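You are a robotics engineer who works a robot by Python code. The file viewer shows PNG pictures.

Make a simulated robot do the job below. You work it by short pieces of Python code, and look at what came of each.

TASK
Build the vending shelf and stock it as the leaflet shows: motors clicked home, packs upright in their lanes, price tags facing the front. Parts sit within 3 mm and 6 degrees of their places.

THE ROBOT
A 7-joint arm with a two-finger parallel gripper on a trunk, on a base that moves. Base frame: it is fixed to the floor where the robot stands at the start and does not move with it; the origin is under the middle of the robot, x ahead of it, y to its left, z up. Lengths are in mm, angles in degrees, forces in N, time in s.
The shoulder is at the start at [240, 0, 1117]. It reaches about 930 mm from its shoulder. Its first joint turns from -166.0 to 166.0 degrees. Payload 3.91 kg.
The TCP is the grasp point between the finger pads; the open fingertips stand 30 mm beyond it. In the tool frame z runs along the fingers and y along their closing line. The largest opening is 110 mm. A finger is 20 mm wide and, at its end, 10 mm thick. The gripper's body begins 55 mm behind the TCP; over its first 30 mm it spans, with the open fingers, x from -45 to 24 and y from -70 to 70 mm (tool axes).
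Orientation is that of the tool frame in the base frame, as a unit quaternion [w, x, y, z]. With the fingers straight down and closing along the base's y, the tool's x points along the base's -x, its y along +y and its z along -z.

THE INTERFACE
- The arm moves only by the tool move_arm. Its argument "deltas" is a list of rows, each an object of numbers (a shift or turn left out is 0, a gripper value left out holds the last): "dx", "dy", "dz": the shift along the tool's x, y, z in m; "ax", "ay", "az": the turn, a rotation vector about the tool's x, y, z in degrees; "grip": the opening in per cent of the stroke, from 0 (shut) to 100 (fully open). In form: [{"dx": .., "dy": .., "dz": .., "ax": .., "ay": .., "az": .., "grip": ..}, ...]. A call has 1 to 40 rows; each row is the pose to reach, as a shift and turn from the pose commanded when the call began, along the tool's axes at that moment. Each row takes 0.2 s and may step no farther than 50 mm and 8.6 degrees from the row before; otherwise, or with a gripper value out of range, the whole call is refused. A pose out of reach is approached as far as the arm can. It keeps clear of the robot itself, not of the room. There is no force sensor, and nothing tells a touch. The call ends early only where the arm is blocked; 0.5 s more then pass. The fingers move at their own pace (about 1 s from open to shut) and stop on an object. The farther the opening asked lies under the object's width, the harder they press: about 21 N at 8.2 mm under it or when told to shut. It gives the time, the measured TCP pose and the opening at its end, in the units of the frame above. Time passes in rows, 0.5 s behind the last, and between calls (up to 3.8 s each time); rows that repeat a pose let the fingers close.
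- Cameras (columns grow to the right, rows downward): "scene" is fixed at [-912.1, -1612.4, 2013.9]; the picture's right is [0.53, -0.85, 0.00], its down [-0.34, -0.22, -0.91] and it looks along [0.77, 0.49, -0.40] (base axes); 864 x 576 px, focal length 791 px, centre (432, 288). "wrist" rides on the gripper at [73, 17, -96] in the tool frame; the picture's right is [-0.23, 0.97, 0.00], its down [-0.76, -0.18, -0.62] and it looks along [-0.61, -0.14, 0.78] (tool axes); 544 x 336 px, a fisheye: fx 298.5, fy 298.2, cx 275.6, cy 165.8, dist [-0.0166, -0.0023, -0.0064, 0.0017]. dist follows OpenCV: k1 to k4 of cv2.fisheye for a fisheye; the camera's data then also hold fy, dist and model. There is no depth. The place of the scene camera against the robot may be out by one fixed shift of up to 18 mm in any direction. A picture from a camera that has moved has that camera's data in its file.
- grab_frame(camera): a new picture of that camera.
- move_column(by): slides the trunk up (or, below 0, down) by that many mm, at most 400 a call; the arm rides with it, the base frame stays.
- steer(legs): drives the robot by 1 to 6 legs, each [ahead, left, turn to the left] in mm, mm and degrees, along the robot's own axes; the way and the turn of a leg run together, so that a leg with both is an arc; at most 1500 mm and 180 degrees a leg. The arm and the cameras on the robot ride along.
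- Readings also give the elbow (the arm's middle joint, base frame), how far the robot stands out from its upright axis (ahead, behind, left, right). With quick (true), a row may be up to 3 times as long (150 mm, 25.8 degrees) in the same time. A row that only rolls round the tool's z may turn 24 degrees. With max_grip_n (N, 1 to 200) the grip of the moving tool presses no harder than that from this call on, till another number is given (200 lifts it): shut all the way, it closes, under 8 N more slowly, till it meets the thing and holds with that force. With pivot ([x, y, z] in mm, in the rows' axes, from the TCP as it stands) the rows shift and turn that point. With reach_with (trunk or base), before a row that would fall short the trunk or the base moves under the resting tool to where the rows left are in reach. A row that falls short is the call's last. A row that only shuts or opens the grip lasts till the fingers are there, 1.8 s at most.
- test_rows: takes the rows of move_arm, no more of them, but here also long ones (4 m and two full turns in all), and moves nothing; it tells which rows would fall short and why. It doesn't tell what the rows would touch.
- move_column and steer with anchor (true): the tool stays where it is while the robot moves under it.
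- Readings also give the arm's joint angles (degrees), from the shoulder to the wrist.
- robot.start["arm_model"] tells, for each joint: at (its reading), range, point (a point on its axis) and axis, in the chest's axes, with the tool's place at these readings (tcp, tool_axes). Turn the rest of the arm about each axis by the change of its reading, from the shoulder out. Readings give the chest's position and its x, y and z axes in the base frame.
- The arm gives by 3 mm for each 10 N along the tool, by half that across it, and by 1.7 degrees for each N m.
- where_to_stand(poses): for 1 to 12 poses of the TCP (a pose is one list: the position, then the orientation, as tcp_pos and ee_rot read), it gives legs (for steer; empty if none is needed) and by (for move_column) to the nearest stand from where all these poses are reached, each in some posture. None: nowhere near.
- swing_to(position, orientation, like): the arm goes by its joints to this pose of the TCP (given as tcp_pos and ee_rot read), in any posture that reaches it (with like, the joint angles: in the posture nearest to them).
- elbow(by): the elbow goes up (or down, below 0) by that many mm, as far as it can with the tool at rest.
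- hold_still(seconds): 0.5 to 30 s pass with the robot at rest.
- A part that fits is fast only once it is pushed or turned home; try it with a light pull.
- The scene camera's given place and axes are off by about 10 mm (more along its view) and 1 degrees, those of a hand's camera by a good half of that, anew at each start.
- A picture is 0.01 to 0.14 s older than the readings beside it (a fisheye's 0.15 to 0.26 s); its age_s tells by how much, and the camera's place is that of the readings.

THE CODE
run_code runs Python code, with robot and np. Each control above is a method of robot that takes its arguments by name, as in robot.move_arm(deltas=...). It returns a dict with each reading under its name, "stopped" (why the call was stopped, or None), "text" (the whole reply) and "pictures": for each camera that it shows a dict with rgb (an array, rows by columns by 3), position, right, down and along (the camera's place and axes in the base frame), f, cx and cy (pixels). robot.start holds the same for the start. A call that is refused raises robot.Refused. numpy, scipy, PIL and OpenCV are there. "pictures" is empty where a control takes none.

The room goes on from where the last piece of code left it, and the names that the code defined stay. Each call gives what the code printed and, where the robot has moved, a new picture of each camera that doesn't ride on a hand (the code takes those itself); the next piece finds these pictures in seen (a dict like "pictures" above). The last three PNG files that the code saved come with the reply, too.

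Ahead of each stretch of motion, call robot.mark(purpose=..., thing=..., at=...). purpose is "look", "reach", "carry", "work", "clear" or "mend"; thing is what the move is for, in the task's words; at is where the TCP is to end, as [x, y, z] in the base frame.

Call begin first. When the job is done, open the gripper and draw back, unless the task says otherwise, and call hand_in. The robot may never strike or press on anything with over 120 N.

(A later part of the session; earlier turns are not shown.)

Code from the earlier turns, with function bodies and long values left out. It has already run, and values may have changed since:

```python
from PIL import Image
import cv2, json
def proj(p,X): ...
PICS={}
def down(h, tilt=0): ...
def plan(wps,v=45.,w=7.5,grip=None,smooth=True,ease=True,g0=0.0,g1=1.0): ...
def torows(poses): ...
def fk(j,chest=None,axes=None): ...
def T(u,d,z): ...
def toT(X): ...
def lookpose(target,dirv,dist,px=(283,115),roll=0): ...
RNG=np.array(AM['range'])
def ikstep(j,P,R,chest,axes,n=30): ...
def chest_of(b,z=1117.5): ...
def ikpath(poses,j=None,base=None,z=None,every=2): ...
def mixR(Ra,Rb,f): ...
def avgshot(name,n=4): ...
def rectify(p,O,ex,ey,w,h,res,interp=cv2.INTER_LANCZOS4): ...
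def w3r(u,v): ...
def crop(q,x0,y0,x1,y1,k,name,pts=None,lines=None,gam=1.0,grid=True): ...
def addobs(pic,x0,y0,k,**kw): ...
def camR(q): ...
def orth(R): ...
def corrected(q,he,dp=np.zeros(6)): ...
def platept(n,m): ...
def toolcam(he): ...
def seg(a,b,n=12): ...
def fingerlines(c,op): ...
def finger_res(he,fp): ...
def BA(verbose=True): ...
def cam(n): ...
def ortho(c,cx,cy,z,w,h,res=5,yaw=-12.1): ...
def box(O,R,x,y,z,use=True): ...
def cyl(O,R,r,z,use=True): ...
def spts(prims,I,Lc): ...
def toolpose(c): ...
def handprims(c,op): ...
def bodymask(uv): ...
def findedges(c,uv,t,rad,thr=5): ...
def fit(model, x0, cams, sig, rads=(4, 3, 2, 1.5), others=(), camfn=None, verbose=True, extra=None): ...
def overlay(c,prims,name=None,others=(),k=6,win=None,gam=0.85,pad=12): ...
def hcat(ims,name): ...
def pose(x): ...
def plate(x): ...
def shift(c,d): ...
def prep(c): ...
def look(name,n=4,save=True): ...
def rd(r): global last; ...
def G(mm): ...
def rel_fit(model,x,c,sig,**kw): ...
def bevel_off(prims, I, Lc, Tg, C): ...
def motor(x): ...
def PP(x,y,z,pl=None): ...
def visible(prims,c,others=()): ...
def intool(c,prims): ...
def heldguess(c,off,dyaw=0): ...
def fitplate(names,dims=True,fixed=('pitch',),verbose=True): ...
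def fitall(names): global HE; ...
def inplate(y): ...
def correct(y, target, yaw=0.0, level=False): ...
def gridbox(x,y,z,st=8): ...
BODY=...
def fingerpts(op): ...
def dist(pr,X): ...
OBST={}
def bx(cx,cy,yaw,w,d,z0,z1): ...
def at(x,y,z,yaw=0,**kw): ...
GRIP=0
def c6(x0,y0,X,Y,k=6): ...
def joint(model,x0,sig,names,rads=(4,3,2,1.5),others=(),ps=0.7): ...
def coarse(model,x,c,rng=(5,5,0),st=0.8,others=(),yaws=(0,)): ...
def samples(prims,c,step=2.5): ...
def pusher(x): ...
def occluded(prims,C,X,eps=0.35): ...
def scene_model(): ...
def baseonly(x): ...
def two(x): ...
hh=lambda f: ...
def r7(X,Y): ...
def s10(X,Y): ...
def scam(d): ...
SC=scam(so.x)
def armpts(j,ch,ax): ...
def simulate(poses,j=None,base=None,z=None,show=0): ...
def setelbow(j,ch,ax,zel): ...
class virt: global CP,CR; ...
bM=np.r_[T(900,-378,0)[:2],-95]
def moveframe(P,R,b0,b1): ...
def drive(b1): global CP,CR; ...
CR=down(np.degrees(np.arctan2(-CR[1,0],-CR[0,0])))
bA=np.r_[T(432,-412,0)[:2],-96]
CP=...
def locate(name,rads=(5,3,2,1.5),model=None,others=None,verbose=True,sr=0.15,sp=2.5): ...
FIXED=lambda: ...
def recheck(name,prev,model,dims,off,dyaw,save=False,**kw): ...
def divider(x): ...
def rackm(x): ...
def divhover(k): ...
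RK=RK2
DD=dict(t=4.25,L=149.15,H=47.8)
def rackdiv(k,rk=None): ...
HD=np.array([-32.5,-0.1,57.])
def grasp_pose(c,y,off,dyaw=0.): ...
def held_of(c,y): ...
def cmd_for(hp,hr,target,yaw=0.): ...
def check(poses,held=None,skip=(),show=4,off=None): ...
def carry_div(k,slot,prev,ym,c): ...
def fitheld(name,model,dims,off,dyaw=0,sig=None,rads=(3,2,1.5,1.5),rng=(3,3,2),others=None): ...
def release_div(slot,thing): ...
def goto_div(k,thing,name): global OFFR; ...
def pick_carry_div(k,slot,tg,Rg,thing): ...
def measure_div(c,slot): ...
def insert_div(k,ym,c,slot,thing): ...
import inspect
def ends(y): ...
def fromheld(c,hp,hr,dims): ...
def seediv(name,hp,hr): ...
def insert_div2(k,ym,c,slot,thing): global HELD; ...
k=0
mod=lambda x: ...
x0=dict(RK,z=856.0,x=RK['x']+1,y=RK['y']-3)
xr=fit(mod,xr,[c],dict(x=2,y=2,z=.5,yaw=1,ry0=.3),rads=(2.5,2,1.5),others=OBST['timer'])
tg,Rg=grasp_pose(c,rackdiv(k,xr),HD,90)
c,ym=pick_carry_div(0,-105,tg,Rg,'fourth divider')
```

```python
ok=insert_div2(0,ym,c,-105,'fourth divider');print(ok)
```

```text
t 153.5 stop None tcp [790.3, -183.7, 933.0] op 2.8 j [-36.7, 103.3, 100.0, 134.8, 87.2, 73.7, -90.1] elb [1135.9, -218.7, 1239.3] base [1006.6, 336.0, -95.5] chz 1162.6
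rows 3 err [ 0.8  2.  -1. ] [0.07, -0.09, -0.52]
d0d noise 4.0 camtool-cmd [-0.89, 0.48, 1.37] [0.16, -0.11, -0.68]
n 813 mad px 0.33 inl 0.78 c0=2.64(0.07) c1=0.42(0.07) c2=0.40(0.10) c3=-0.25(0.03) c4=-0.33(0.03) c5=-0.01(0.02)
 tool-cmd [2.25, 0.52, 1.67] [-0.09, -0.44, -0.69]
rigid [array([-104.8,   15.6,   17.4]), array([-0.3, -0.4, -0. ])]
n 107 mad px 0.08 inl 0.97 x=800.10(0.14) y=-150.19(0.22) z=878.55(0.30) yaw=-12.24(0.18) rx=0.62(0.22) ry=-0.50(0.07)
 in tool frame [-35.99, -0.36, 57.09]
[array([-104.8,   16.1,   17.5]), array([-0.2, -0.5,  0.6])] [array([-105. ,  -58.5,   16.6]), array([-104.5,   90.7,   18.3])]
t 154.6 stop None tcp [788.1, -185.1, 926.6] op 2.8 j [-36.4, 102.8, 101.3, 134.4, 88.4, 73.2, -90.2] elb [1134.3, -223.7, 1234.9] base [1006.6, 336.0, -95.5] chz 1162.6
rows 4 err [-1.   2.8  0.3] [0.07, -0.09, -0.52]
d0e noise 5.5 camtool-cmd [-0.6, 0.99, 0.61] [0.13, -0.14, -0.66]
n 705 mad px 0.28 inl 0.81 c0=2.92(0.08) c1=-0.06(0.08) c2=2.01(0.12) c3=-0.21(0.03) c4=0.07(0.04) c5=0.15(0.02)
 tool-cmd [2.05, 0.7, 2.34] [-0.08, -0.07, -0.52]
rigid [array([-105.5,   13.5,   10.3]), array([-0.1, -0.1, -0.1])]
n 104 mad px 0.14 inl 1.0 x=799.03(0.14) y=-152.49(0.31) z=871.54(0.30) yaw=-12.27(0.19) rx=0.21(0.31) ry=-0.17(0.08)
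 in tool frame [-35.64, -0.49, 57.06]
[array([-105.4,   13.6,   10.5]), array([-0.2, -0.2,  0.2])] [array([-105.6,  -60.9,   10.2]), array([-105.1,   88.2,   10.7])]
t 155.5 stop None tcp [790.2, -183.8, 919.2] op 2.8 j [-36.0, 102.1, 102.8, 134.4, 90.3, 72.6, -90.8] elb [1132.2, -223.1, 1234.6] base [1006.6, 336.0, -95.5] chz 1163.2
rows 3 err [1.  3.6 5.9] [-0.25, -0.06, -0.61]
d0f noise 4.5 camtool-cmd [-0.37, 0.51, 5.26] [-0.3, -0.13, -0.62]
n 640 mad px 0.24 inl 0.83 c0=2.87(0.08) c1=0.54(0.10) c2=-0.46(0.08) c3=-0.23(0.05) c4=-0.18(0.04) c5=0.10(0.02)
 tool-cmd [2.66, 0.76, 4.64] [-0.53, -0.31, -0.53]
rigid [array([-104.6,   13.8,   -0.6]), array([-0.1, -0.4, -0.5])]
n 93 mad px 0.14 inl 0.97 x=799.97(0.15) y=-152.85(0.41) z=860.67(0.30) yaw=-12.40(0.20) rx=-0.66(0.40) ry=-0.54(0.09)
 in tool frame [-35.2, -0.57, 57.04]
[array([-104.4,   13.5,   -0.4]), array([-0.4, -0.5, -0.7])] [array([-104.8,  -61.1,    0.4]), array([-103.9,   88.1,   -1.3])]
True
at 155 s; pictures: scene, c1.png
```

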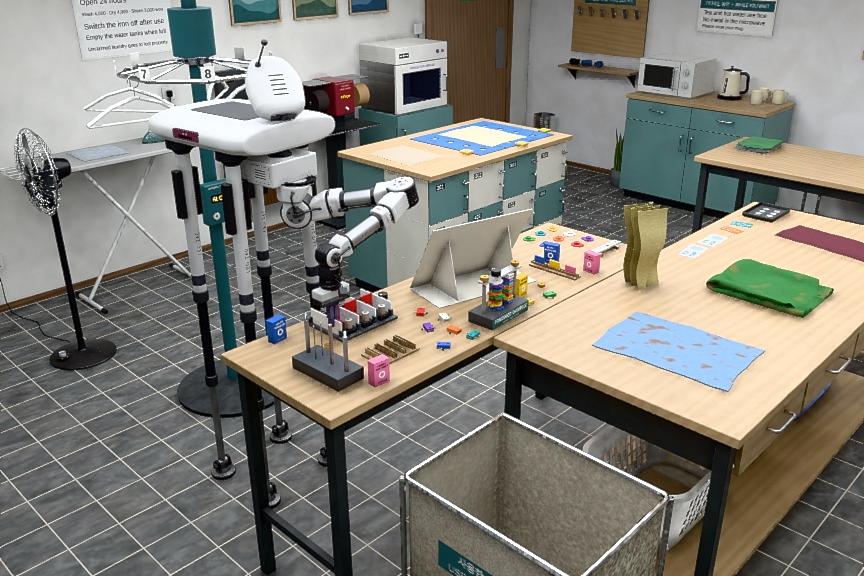

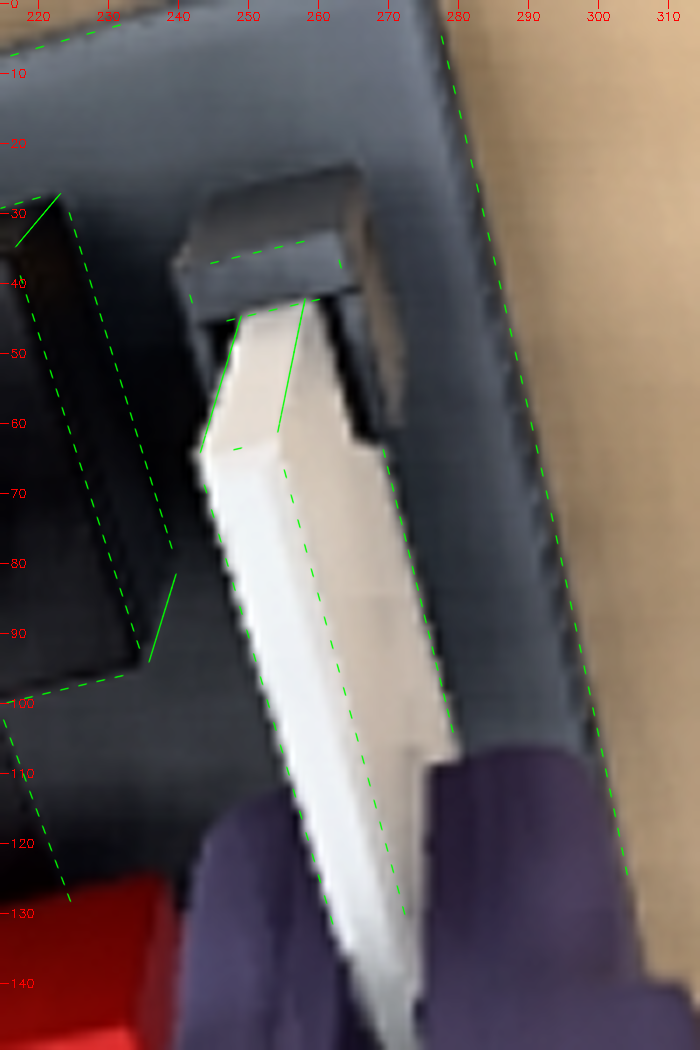

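```python
for n in ['l1','l2']:
    Image.fromarray(PICS[n]['rgb']).resize((1632,1008),Image.LANCZOS).save(n+'.png')
for k,v in OBST.items():
    print(k,len(v),[np.round(p[1]).tolist() for p in v[:2]],np.round(v[0][2],1))
```

```text
timer 6 [[600.0, -320.0, 869.0], [615.0, -240.0, 934.0]] [51.  96.5 20. ]
leaflet 17 [[1379.0, -346.0, 982.0], [1256.0, -313.0, 861.0]] [212. 153.   4.]
blueA 1 [[680.0, -52.0, 886.0]] [26.5 15.5 37. ]
pinkA 1 [[638.0, -467.0, 886.0]] [27.5 16.5 37.2]
motL 4 [[957.0, -254.0, 870.0], [957.0, -254.0, 892.0]] [19.9 14.9  9. ]
motM 4 [[888.0, -239.0, 870.0], [888.0, -239.0, 892.0]] [19.9 14.9  9. ]
motR 4 [[820.0, -224.0, 870.0], [820.0, -224.0, 892.0]] [19.9 14.9  9. ]
shelf 39 [[901.0, -182.0, 856.0], [919.0, -96.0, 864.0]] [117.4  84.    5. ]
puM 2 [[904.0, -167.0, 892.0], [900.0, -185.0, 872.0]] [25.  3. 31.]
puR 2 [[835.0, -153.0, 892.0], [831.0, -170.0, 872.0]] [24.8  3.  30.6]
example 3 [[1200.0, -558.0, 868.0], [1190.0, -560.0, 956.0]] [100.   50.   19.8]
yelB 1 [[1381.0, -548.0, 886.0]] [27.  16.  37.2]
yelF 1 [[1676.0, -316.0, 886.0]] [27.  16.  37.2]
blueB 1 [[1716.0, -519.0, 886.0]] [27.  16.  37.2]
pinkB 1 [[1708.0, -675.0, 886.0]] [27.  16.  37.2]
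tags 1 [[1657.0, -555.0, 866.0]] [100.    5.   17.8]
vase 1 [[1637.0, -900.0, 1009.0]] [ 80.   80.  160.8]
puL 2 [[972.0, -182.0, 892.0], [968.0, -199.0, 872.0]] [24.8  3.  30.6]
fins 9 [[731.0, -383.0, 869.0], [740.0, -385.0, 869.0]] [ 1.9 47.  10.5]
div105 1 [[1005.0, -195.0, 885.0]] [ 2.1 74.6 23.9]
div35 1 [[937.0, -180.0, 885.0]] [ 2.1 74.6 23.9]
div-35 1 [[868.0, -166.0, 885.0]] [ 2.1 74.6 23.9]
at 155 s; pictures: l1.png, l2.png
```

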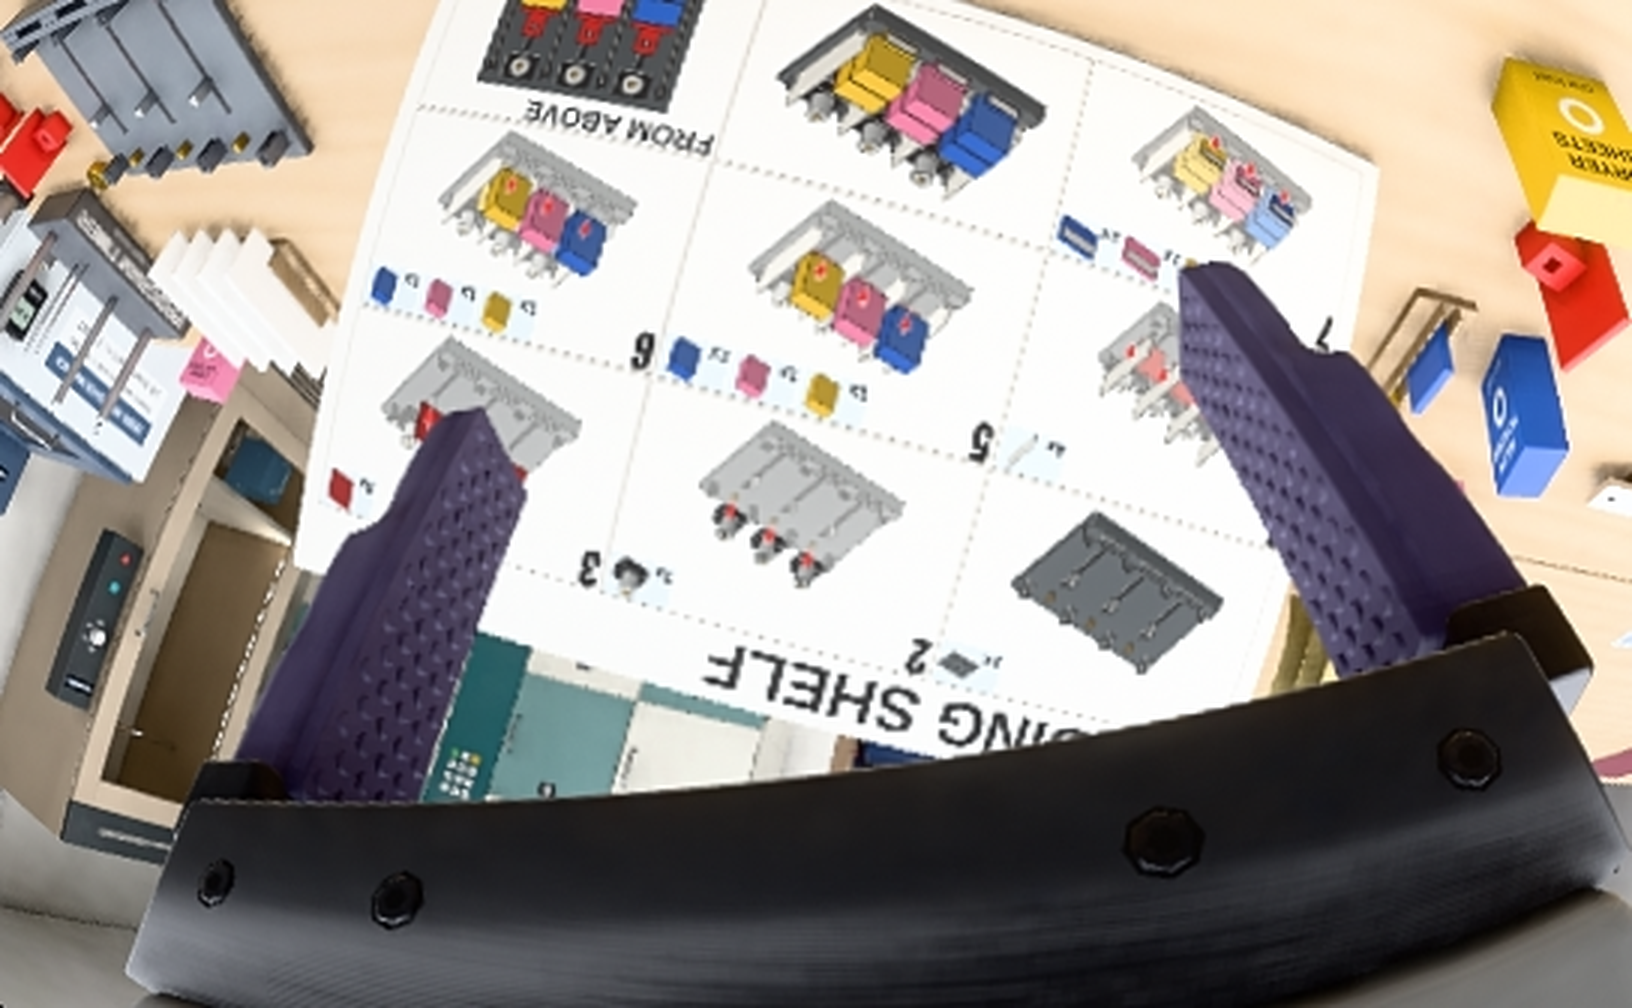

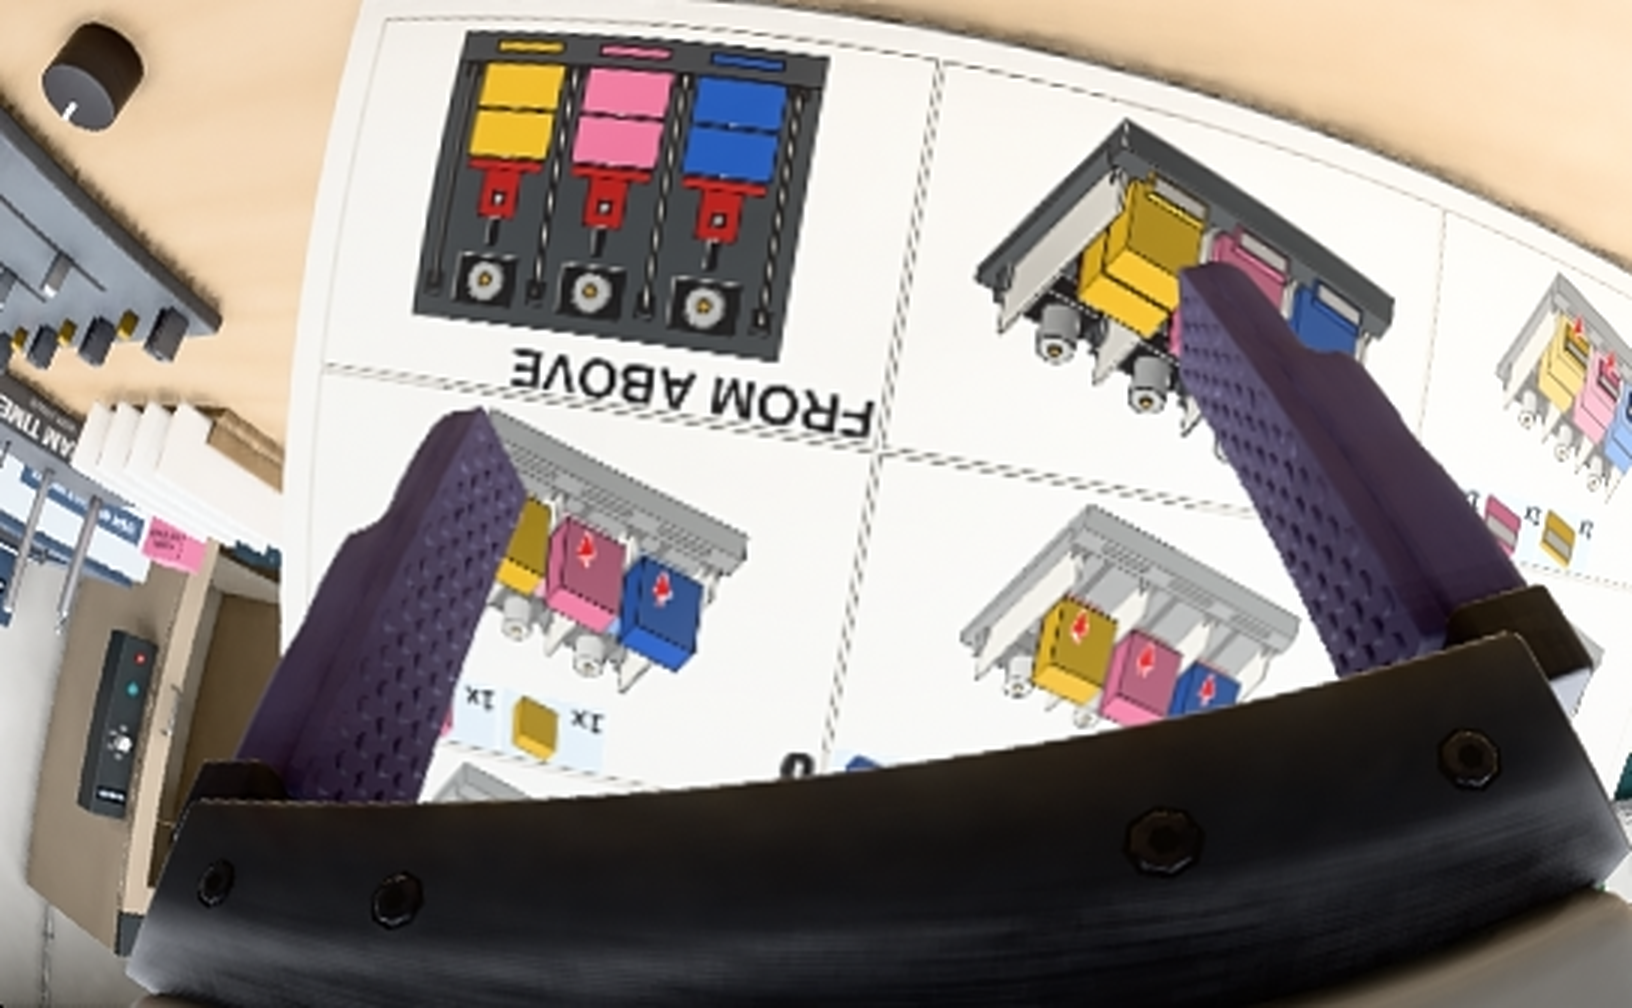

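```python
def pack(x):
    O,R=pose(x);return [box(O,R,(-x['w']/2,x['w']/2),(-x['t']/2,x['t']/2),(0,x['H']),x.get('b',0.01))]
for n,q in PICS.items():
    c=cam(n);uv=proj(c,np.array([[680,-52,886.],[680,-52,922],[638,-467,886.]]))
    a=[(0<u<544 and 0<v<245) for u,v in uv]
    if any(a): print(n,uv.round().tolist(),c['position'].round())
```

```text
a1 [[371.0, 36.0], [381.0, 45.0], [394.0, 251.0]] [ 617.   55. 1198.]
l1 [[-16.0, 30.0], [-25.0, 41.0], [71.0, 119.0]] [1496.  -91. 1174.]
l2 [[-65.0, 94.0], [-72.0, 110.0], [60.0, 173.0]] [1389. -130. 1016.]
p1 [[22.0, 39.0], [-2.0, 53.0], [144.0, 282.0]] [ 928.  -65. 1106.]
w0 [[496.0, 163.0], [506.0, 177.0], [243.0, 190.0]] [ 359. -353. 1197.]
b1 [[349.0, 74.0], [360.0, 94.0], [447.0, 275.0]] [ 694.   49. 1106.]
m3a [[520.0, 228.0], [535.0, 255.0], [113.0, 274.0]] [ 438. -242. 1016.]
pBa [[471.0, -6.0], [523.0, 14.0], [-42.0, 174.0]] [ 649. -133. 1007.]
pBb [[531.0, 20.0], [605.0, 63.0], [-62.0, 200.0]] [ 649. -133.  966.]
pAa [[306.0, -3.0], [317.0, 9.0], [351.0, 343.0]] [ 673.  -36. 1010.]
pAb [[327.0, 22.0], [362.0, 66.0], [355.0, 370.0]] [672. -33. 966.]
pAc [[524.0, 188.0], [546.0, 222.0], [362.0, -314.0]] [ 801. -239. 1007.]
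pAd [[529.0, 205.0], [551.0, 241.0], [376.0, -327.0]] [ 801. -240.  991.]
pAe [[535.0, 215.0], [557.0, 253.0], [379.0, -338.0]] [ 800. -239.  980.]
pAf [[533.0, 212.0], [555.0, 250.0], [378.0, -336.0]] [ 800. -240.  982.]
d1c [[530.0, 174.0], [550.0, 202.0], [408.0, -279.0]] [ 831. -263. 1032.]
d1d [[533.0, 181.0], [553.0, 210.0], [412.0, -284.0]] [ 831. -261. 1023.]
d1e [[538.0, 191.0], [557.0, 221.0], [418.0, -289.0]] [ 830. -265. 1013.]
d1f [[543.0, 199.0], [563.0, 230.0], [423.0, -294.0]] [ 830. -263. 1004.]
d0c [[471.0, 189.0], [490.0, 223.0], [306.0, -294.0]] [ 760. -248. 1032.]
d0d [[476.0, 202.0], [494.0, 237.0], [310.0, -301.0]] [ 760. -249. 1021.]
d0e [[477.0, 210.0], [496.0, 245.0], [312.0, -304.0]] [ 760. -251. 1014.]
d0f [[485.0, 220.0], [503.0, 258.0], [314.0, -312.0]] [ 761. -250. 1004.]
at 155 s; pictures: none, as the robot has not moved
```

```python
names=['b1','pBb','pAb','d0c','d0e','a1']
x0=dict(x=680.,y=-51.5,z=848.5,yaw=-4.,w=53.,t=31.,H=73.5)
for n in names:
    c=prep(cam(n));x=coarse(pack,x0,c,(6,6,0),0.8,yaws=(-4,-2,0,2,4));print(n,{k:round(x[k],1) for k in('x','y','yaw')})
c=prep(cam('d0c'));x0=coarse(pack,x0,c,(6,6,0),0.8,yaws=(-4,-2,0,2,4))
BA,cs=joint(pack,x0,dict(x=3,y=3,z=.5,yaw=3,w=2,t=2,H=3),names,rads=(5,4,3,2,1.5),ps=1.2)
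hcat([overlay(c,pack(BA),None,k=4) for c in cs[:4]],'c1')
```

```text
b1 {'x': np.float64(680.8), 'y': np.float64(-53.1), 'yaw': -4.0}
pBb {'x': np.float64(679.2), 'y': np.float64(-49.1), 'yaw': -8.0}
pAb {'x': np.float64(680.0), 'y': np.float64(-49.9), 'yaw': -2.0}
d0c {'x': np.float64(683.2), 'y': np.float64(-53.9), 'yaw': -2.0}
d0e {'x': np.float64(683.2), 'y': np.float64(-51.5), 'yaw': 0.0}
a1 {'x': np.float64(679.2), 'y': np.float64(-50.7), 'yaw': -2.0}
{'x': 682.47, 'y': -52.19, 'z': 848.57, 'yaw': -3.25, 'w': 53.33, 't': 29.52, 'H': 73.98}
at 155 s; pictures: none, as the robot has not moved
```

```python
ims=[overlay(c,pack(BA),None,k=4) for c in cs[:5]]
h=max(i.shape[0] for i in ims); Image.fromarray(np.hstack([np.pad(i,((0,h-i.shape[0]),(0,4),(0,0))) for i in ims])).save('c3.png')
```

```text
at 155 s; pictures: none, as the robot has not moved
```

```python
print([i.shape for i in ims]);hcat(ims[:3],'c1');hcat(ims[3:],'c2')
```

```text
[(472, 452, 3), (636, 456, 3), (740, 1432, 3), (368, 464, 3), (304, 400, 3)]
at 155 s; pictures: c2.png
```

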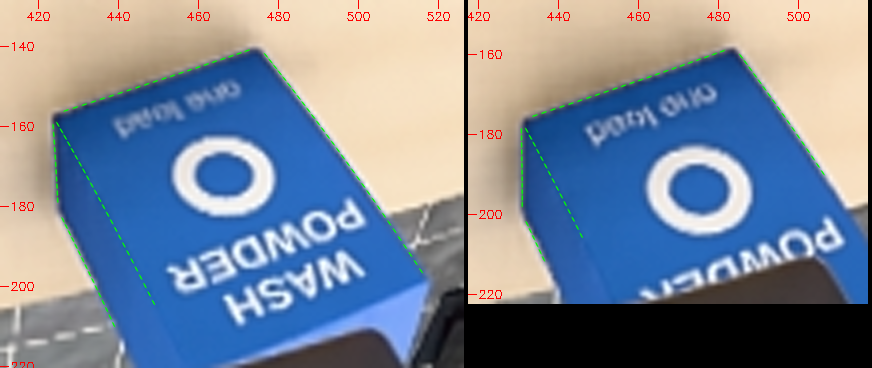

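```python
hcat(ims[:2]+[cv2.resize(ims[2],None,fx=.5,fy=.5)],'c1')
crop(PICS['l2'],130,0,290,130,9,'c2')
```

```text
at 155 s; pictures: c1.png, c2.png
```

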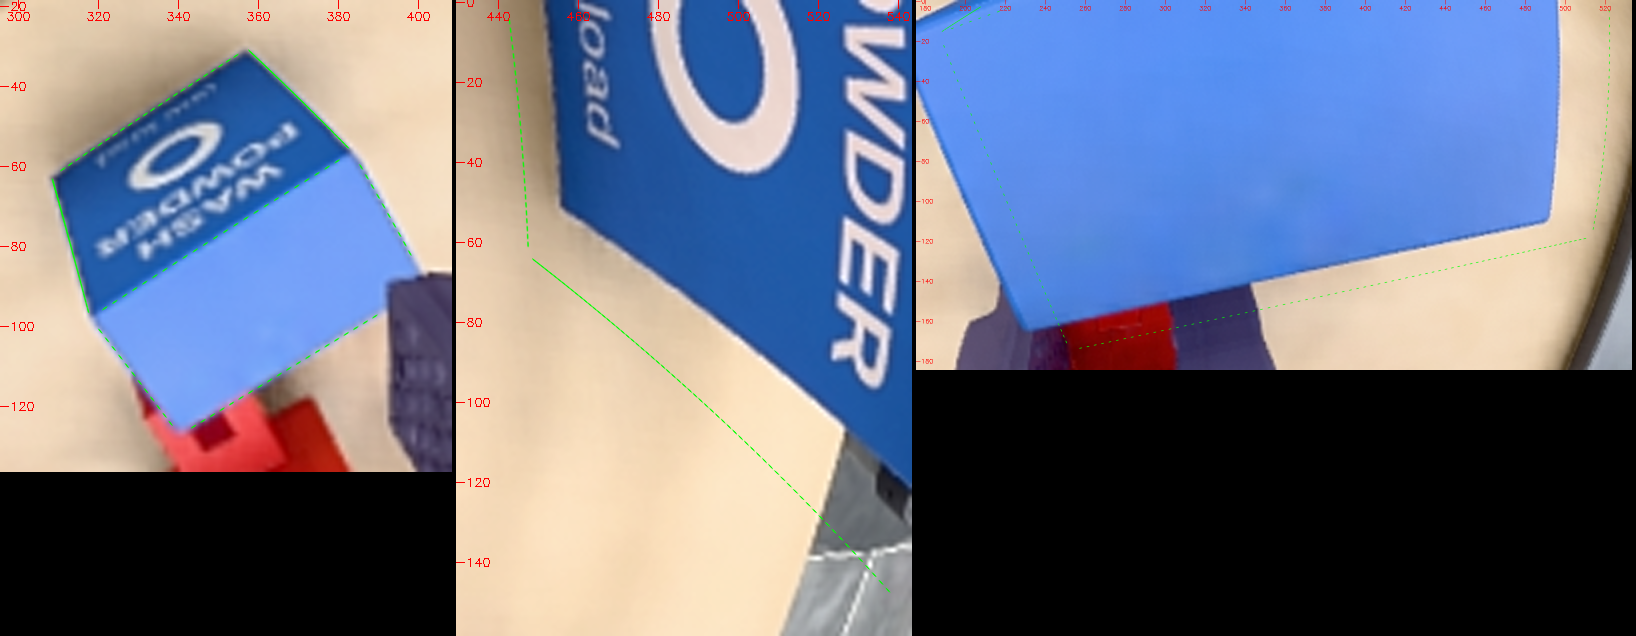

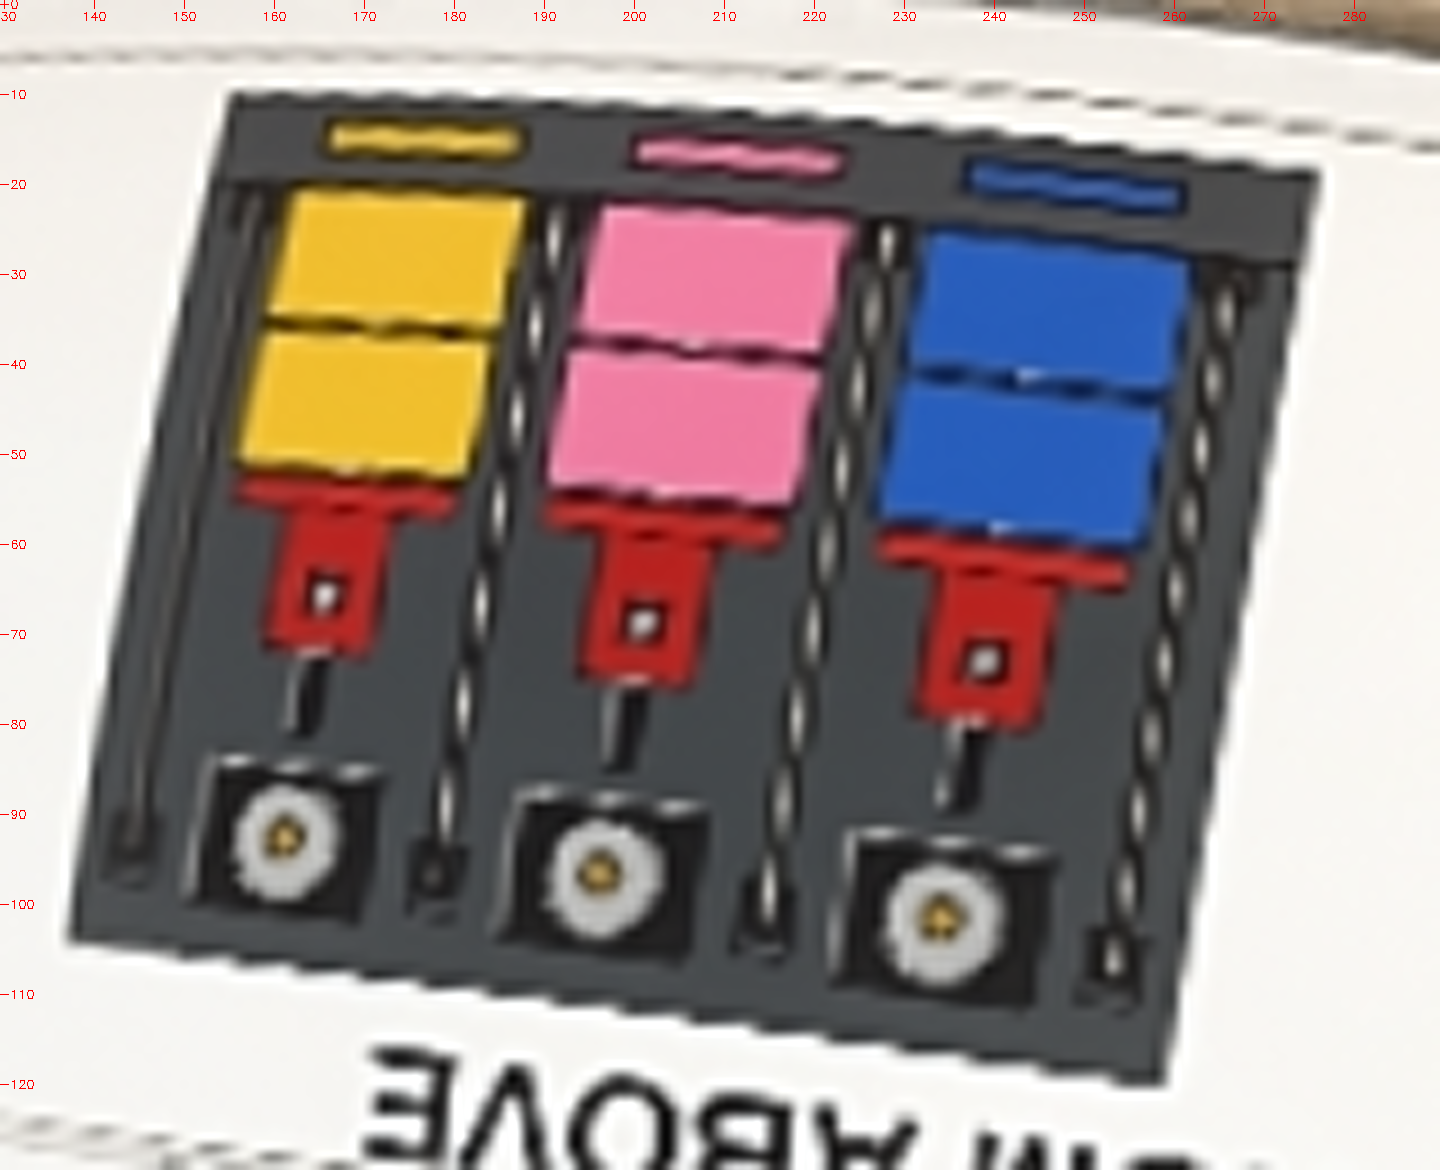

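```python
q=PICS['l2'];Kf=np.array([[298.5,0,275.6],[0,298.2,165.8],[0,0,1]]);Df=np.array([-0.0166,-0.0023,-0.0064,0.0017])
und=lambda p:cv2.fisheye.undistortPoints(np.array(p,float)[None],Kf,Df)[0]
src=[(165.7,65.7),(201,68.7),(239,73),(161.1,92.8),(196.1,96.6),(234,101.5),(176.8,15),(211.7,17),(249,20.3)]
dst=[(-70,0),(0,0),(70,0),(-70,-52.3),(0,-52.3),(70,-52.3),(-70,100.7),(0,100.7),(70,100.7)]
Hm,_=cv2.findHomography(und(src),np.array(dst,float));print(cv2.perspectiveTransform(und(src)[None],Hm)[0].round(1).tolist())
gx,gy=np.meshgrid(np.arange(125,-125,-.2),np.arange(-85,115,.2));U=cv2.perspectiveTransform(np.c_[gx.ravel(),gy.ravel()][None],np.linalg.inv(Hm))
uv=cv2.fisheye.distortPoints(U,Kf,Df)[0].reshape(*gx.shape,2).astype(np.float32)
im=cv2.remap(q['rgb'],uv[...,0],uv[...,1],cv2.INTER_CUBIC)
for cx in(-70,0,70):
    prof=im[:,int((125-cx-18)*5):int((125-cx-6)*5)].astype(float).mean(1).sum(1);ys=np.arange(-85,115,.2)
    for lo,hi in((22,30),(52,62),(86,95)):
        m=(ys>lo)&(ys<hi);print(cx,round(ys[m][prof[m].argmin()],1),end='; ')
    print()
    for cy in(41.2,73.3): cv2.rectangle(im,(int((125-cx-26.7)*5),int((cy-15+85)*5)),(int((125-cx+26.7)*5),int((cy+15+85)*5)),(0,255,0),1)
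Image.fromarray(im).save('c1.png')
```

```text
[[-70.2, -0.4], [-0.2, -0.2], [70.2, -0.2], [-70.0, -52.2], [-0.2, -52.0], [70.2, -52.1], [-69.7, 101.0], [-0.0, 100.6], [69.8, 100.8]]
-70 25.0; -70 58.0; -70 90.0; 
0 25.0; 0 57.8; 0 90.0; 
70 25.0; 70 57.6; 70 89.4;
at 155 s; pictures: c1.png
```

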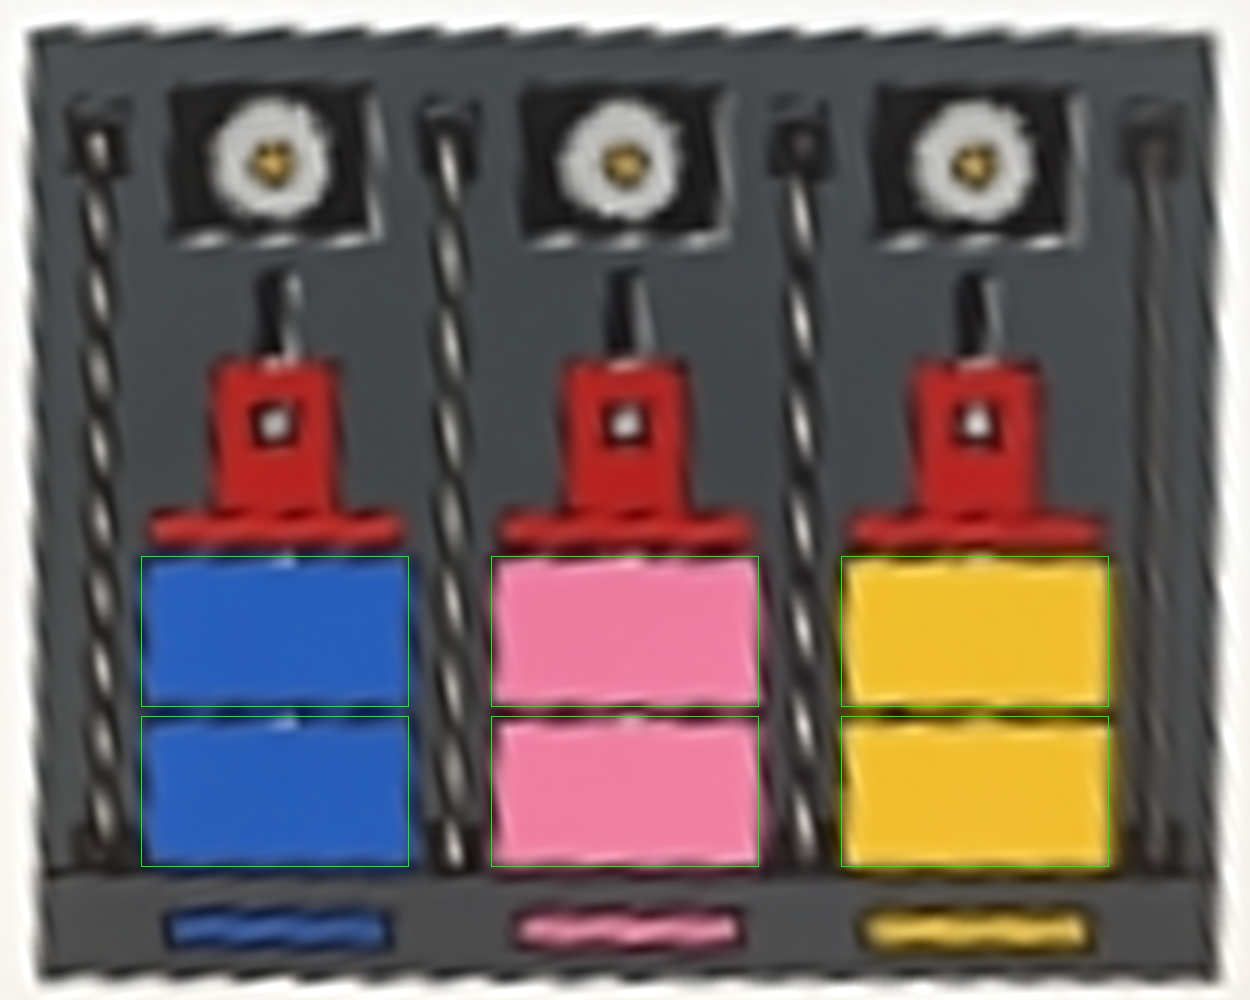

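```python
print(bA,bM)
for p in [(1158,-320,1115),(1536,-503,1115),(1220,-190,850),(1597,-370,850),PP(70,41,0),PP(-70,100,0),(1676,-316,0),(1381,-548,0),(1716,-519,0),(1708,-675,0),(1672,-483,0),(1642,-620,0),last['chest position'],(983.6,97.1,0),(1403,974,0),(638,-467,0),(682,-52,0)]: print(np.round(p).tolist(),toT(np.array(p,float)))
print(last)
```

```text
[1015.1  340.9  -96. ] [1467.6  216.3  -95. ]
[1158, -320, 1115] [ 701.2  208.4 1115. ]
[1536, -503, 1115] [1107.7  314.2 1115. ]
[1220, -190, 850] [736.7  68.7 850. ]
[1597, -370, 850] [1141.6  171.8  850. ]
[976.0, -162.0, 861.0] [492.1  89.1 861.1]
[852.0, -75.0, 861.0] [353.   28.2 861.1]
[1676, -316, 0] [1208.6  103.4    0. ]
[1381, -548, 0] [964.4 388.5   0. ]
[1716, -519, 0] [1287.4  294.8    0. ]
[1708, -675, 0] [1310.   449.4    0. ]
[1672, -483, 0] [1237.2  268.     0. ]
[1642, -620, 0] [1234.5  408.3    0. ]
[993.0, 198.0, 1163.0] [ 438.5 -267.3 1163.2]
[984.0, 97.0, 0.0] [ 448.8 -166.8    0. ]
[1403, 974, 0] [  689.2 -1108.8     0. ]
[638, -467, 0] [219.7 454.    0. ]
[682, -52, 0] [182.   38.3   0. ]
{'stopped': None, 'text': "time_s: 155.5\ntcp_pos: [790.2, -183.8, 919.2]\nee_rot: [-0.001, -0.629, 0.777, -0.002]\nopening: 2.8\njoint angles: [-36.0, 102.1, 102.8, 134.4, 90.3, 72.6, -90.8]\nelbow: [1132.2, -223.1, 1234.6]\njoints allow a turn about the tool's z of: [260.0, -80.0]\ntrunk travel left (down, up): [-680.0, 3.0]\nrobot x, y, heading: [1006.6, 336.0, -95.5]\nstands out: [637.0, 340.0, 340.0, 340.0]\nchest position: [993.1, 197.6, 1163.2]\nchest axes: [[-0.0981, -0.9952, 0.001], [0.9952, -0.0981, -0.0003], [0.0004, 0.001, 1.0]]", 'time_s': 155.5, 'tcp_pos': [790.2, -183.8, 919.2], 'ee_rot': [-0.001, -0.629, 0.777, -0.002], 'opening': 2.8, 'joint angles': [-36.0, 102.1, 102.8, 134.4, 90.3, 72.6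, -90.8], 'elbow': [1132.2, -223.1, 1234.6], "joints allow a turn about the tool's z of": [260.0, -80.0], 'trunk travel left (down, up)': [-680.0, 3.0], 'robot x, y, heading': [1006.6, 336.0, -95.5], 'stands out': [637.0, 340.0, 340.0, 340.0], 'chest position': [993.1, 197.6, 1163.2], 'chest axes': [[-0.0981, -0.9952, 0.001], [0.9952, -0.0981, -0.0003], [0.0004, 0.001, 1.0]], 'pictures': {}}
at 155 s; pictures: none, as the robot has not moved
```

```python
print(RNG.T)
HK=np.array([0,0,84.5])
for nm,P,h in [('blueA',np.array([682.5,-52.2,848.5+84.5]),86.75),('blueA',np.array([682.5,-52.2,848.5+84.5+110]),86.75),('blue back',PP(70,41.4,84.5),78),('blue hi',PP(70,41.4,160),78),('pink back',PP(0,41.4,84.5),78),('pinkA',np.array([638,-467,933.]),74),('pinkA',np.array([638,-467,933.]),-106)]:
    pa=plan([(P,down(h))]);print(nm,h,end=' ');j=simulate(pa);print('   ',j)
    try:
        t=robot.test_rows(deltas=torows([pa[-1]]));print('   ',t['text'][:200].replace('\n',' '))
    except Exception as e: print(e)
```

```text
[[-164.  -66. -147.    2. -164. -115. -172.]
 [ 164.  124.  147.  147.  164.  115.  172.]]
blueA 86.75 arm clear (75, 'leaflet', 0) err 0.0 jmin [ -33.   100.7   99.2  134.8   88.9   72.7 -128.4] jmax [ -8.6 101.6 102.9 136.8  90.6  75.9 -95.8]
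    [  -8.6  100.7   99.2  135.6   88.9   75.9 -128.4]
    every row is in reach
blueA 86.75 arm clear (80, 'leaflet', 0) err 0.0 jmin [ -34.   102.4   82.8  133.9   70.4   73.3 -123.6] jmax [-12.4 110.1 101.3 136.9  88.9  81.2 -94.4]
    [ -12.4  110.1   82.8  133.9   70.4   81.2 -123.6]
    every row is in reach
blue back 78 arm clear (83, 'leaflet', 0) err 16.2 jmin [-76.7 102.3  98.4 135.9  87.2  70.  -89.4] jmax [-39.3 108.4 103.1 147.   90.6  72.1 -63.9]
    [-76.7 108.4  98.4 147.   87.2  70.  -63.9]
    would fall short: row 1 (row 1: joint 4 at its end (1 is at the shoulder); short by 50.0 mm and 0.0 degrees; the last pose is in reach with the trunk moved by -100.0 mm; with reach_with the robot look
blue hi 78 arm clear (87, 'leaflet', 0) err 5.8 jmin [-81.3 102.9  80.7 136.1  72.4  72.6 -89.1] jmax [-39.7 108.4 101.9 147.   89.4  79.5 -59.9]
    [-81.3 108.2  80.7 147.   72.4  79.5 -59.9]
    would fall short: row 1 (row 1: joint 4 at its end (1 is at the shoulder); short by 55.0 mm and 0.0 degrees; the last pose is in reach with the trunk moved by -50.0 mm; with reach_with the robot looks
pink back 78 arm clear (85, 'leaflet', 0) err 20.7 jmin [-61.7 102.5  98.  136.7  87.7  71.2 -89.9] jmax [-39.5 107.3 102.8 147.   90.4  72.2 -79.8]
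    [-61.7 107.3  98.  147.   87.7  71.2 -79.8]
    would fall short: row 1 (row 1: joint 4 at its end (1 is at the shoulder); short by 29.0 mm and 0.0 degrees; the last pose is in reach with the trunk moved by -150.0 mm; with reach_with the robot look
pinkA 74 arm clear (71, 'leaflet', 1) err 0.0 jmin [-34.5  93.9 101.6  58.5  80.5  72.6 -88.1] jmax [ -2.8 101.4 103.2 130.1  89.5  82.2 -44.3]
    [ -2.8  93.9 101.6  58.5  80.5  82.2 -44.3]
    every row is in reach
pinkA -106 arm clear (72, 'leaflet', 5) err 231.4 jmin [ -35.4  100.2  102.9   69.6   14.9   50.1 -172. ] jmax [ 16.7 124.  147.  132.5  90.2  74.7 -93.6]
    [  16.7  123.5  147.    69.6   14.9   51.5 -172. ]
    would fall short: row 1 (row 1: joint 2, 3, 7 at its end (1 is at the shoulder); short by 85.0 mm and 48.0 degrees; another posture of the arm reaches the last pose; with reach_with the robot looks fo
at 155 s; pictures: scene
```

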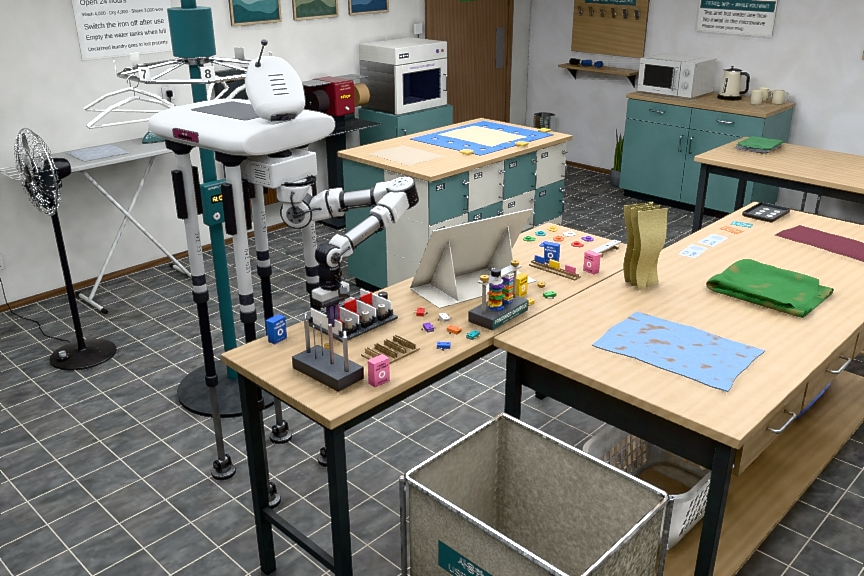

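```python
for p in OBST['timer']: print(p[0],p[1].round(),np.round(p[2],1))
def showobs(c,prs,win,k):
    L=[]
    for kk,cc,h,R,_ in prs:
        if kk=='b':
            C=np.array([[a,b,d] for a in(-1,1) for b in(-1,1) for d in(-1,1)])*h@R.T+cc
            for i in range(8):
                for j in range(i):
                    if bin(i^j).count('1')==1: L.append(proj(c,np.linspace(C[i],C[j],6)))
        else: L.append(proj(c,np.linspace(cc-R[:,2]*h[2],cc+R[:,2]*h[2],6)))
    return crop(c,*win,k,None,lines=L)
prs=OBST['timer']+OBST['pinkA']
a=showobs(cam('w0'),prs,(190,120,400,260),4);b=showobs(dict(SC,rgb=seen['scene']['rgb']),prs,(285,305,405,395),6)
hcat([a,b],'c1')
a=showobs(cam('l1'),prs,(0,60,120,180),6);b=showobs(cam('d0a'),prs,(400,0,544,260),3);hcat([a,b],'c2')
```

```text
b [ 600. -320.  869.] [51.  96.5 20. ]
c [ 615. -240.  934.] [ 7.   7.  84.5]
c [ 585. -397.  934.] [ 7.   7.  84.5]
c [ 596. -337.  932.] [ 6.   6.  83.5]
c [ 590. -280.  926.] [ 3.   3.  76.5]
c [ 616. -285.  926.] [ 3.   3.  76.5]
at 155 s; pictures: c1.png, c2.png
```

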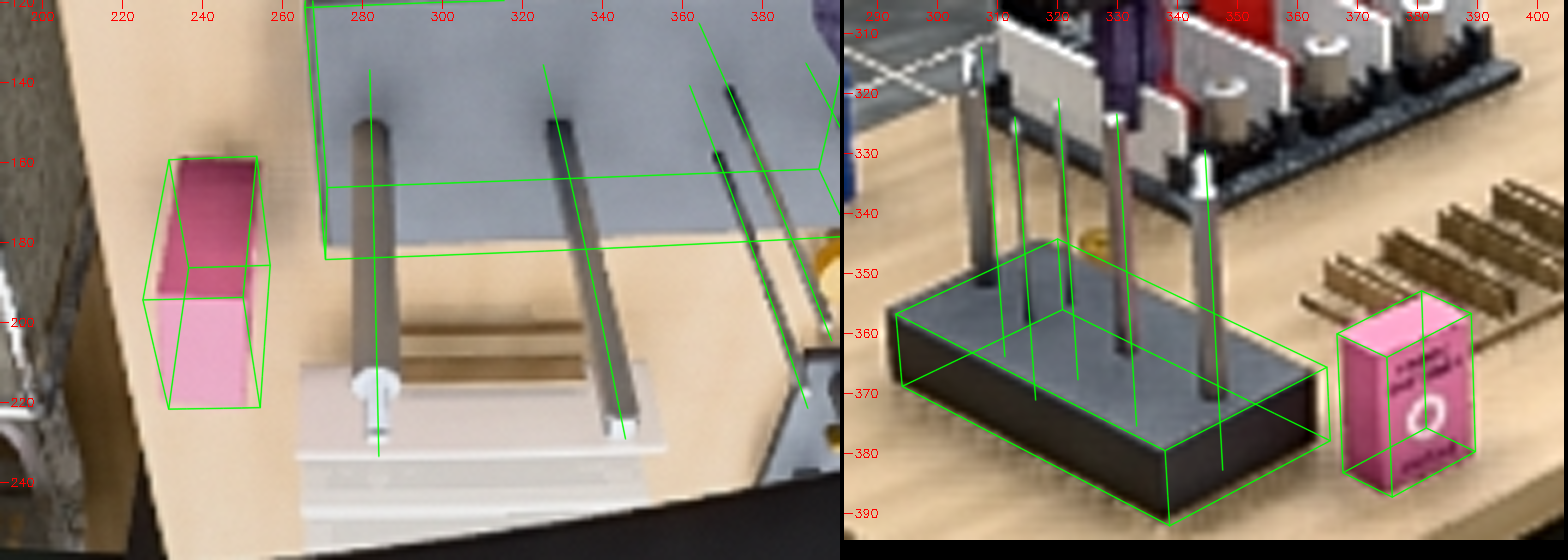

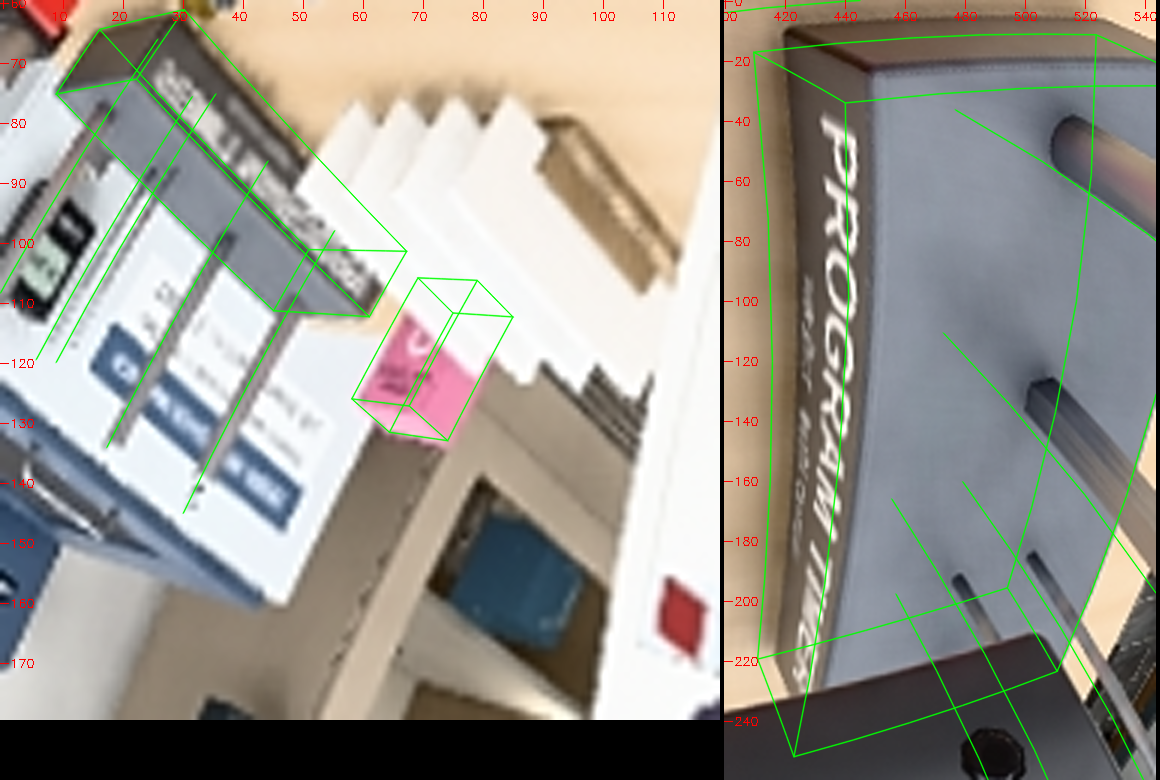

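```python
KD=dict(w=53.6,t=30.0,H=74.)
c=prep(cam('w0'));x=coarse(pack,dict(KD,x=638.,y=-467.,z=848.5,yaw=-15.),c,(6,6,0),0.8,yaws=(-3,0,3))
PA=fit(pack,x,[c],dict(x=3,y=3,yaw=3),rads=(3,2,1.5));OBST['pinkA']=pack(PA);OBST['blueA']=pack(dict(BA,**KD))
print(BODY.min(0),BODY.max(0));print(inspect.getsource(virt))
PLACED_tmp=divider(at(-105,15,0,**DD));OBST['div-105']=PLACED_tmp
h=PA['yaw']-90;hov=np.array([PA['x'],PA['y'],848.5+74+30+14])-np.array([-1,1,2.5])
P=CP+[0,0,2]
with virt(P,CR):
    g0=GRIP;GRIP=G(20)
    pa=plan([(P+[0,0,40],None),(P+[0,-50,92],down(45)),(np.array([760,-360,1030.]),down(-20)),(np.array([690,-460,1015.]),down(-75)),(hov+[3,-2,22],down(h+2)),(hov,down(h))],v=45,w=8.3,grip=G(70),g0=0.25,g1=0.7)
    print(len(pa));check(pa,skip=('fins',));j=simulate(pa,show=4)
    check(pa+plan([(hov-[0,0,34],down(h))])[-1:],skip=('fins',));GRIP=g0
```

```text
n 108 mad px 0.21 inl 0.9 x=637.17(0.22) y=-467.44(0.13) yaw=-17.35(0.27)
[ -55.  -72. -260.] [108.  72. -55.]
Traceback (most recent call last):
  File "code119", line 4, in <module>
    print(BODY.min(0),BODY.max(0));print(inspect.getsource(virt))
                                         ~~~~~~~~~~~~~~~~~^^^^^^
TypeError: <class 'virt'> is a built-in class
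at 155 s; pictures: none, as the robot has not moved
```

```python
OBST['div-105']=divider(at(-105,15,0,**DD))
h=PA['yaw']-90;hov=np.array([PA['x'],PA['y'],848.5+74+30+14])-np.array([-1,1,2.5])
P=CP+[0,0,2]
with virt(P,CR):
    g0=GRIP;GRIP=G(20)
    pa=plan([(P+[0,0,40],None),(P+[0,-50,92],down(45)),(np.array([760,-360,1030.]),down(-20)),(np.array([690,-460,1015.]),down(-75)),(hov+[3,-2,22],down(h+2)),(hov,down(h))],v=45,w=8.3,grip=G(70),g0=0.25,g1=0.7)
    print(len(pa));check(pa,skip=('fins',));j=simulate(pa,show=4)
    check(pa+[(hov-[0,0,34],down(h),None)],skip=('fins',),show=6);GRIP=g0
print(CP,GRIP)
for zz in sorted(set(BODY[:,2].round()))[::3]: m=BODY[:,2].round()==zz;print(zz,BODY[m].min(0)[:2],BODY[m].max(0)[:2])
```

```text
25
clear [(('div-105', 'fing'), (7.5, 0)), (('motR', 'fing'), (12.4, 0)), (('puR', 'fing'), (14.0, 0)), (('pinkA', 'fing'), (15.6, 24))]
0 [313.5 150.2 937.4] [-36.8 103.4  99.7 134.1  86.9  73.8 -89.9] elb [ 659.9  115.3 1240.9]
4 [ 321.8  191.8 1004.4] [-39.4 105.   89.8 127.1  77.7  81.2 -51.7] elb [ 669.3  103.  1257.2]
8 [ 326.3  251.1 1022. ] [-37.1 102.7  88.1 116.1  77.7  86.2 -11.1] elb [ 660.8  113.9 1243.6]
12 [ 319.8  317.1 1029.9] [-31.4 100.2  87.8 102.3  79.5  90.   29.1] elb [ 633.2  136.4 1228.6]
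16 [ 300.   391.  1025.3] [-21.9  97.7  88.7  84.1  82.4  92.1  70.4] elb [ 582.   164.9 1212.5]
20 [ 260.6  441.9 1012.2] [-10.8  95.6  89.7  66.8  84.9  92.5 109.2] elb [ 515.8  186.  1198.6]
24 [220.2 455.3 964. ] [ -3.4  91.5  91.7  58.3  87.8  89.4 136.9] elb [ 469.9  193.4 1171.8]
arm clear (75, 'leaflet', 13) err 0.0 jmin [-39.4  91.5  87.8  57.9  77.4  73.8 -89.9] jmax [ -3.4 105.6  99.7 134.1  87.8  92.5 136.9]
clear [(('timer', 'body'), (1.4, 25)), (('pinkA', 'fing'), (4.5, 25)), (('div-105', 'fing'), (7.5, 0)), (('motR', 'fing'), (12.4, 0)), (('puR', 'fing'), (14.0, 0)), (('shelf', 'fing'), (22.1, 0))]
[ 789.2 -187.4  913.3] 0
-260.0 [-55. -55.] [55. 55.]
-217.0 [-55. -55.] [55. 55.]
-174.0 [-55. -55.] [55. 55.]
-135.0 [-45. -72.] [45. 72.]
-120.0 [ 50. -10.] [108.  45.]
-105.0 [-45. -72.] [45. 72.]
-89.0 [ 50. -10.] [108.  45.]
-75.0 [-45. -70.] [24. 70.]
-55.0 [-45. -70.] [24. 70.]
at 155 s; pictures: none, as the robot has not moved
```

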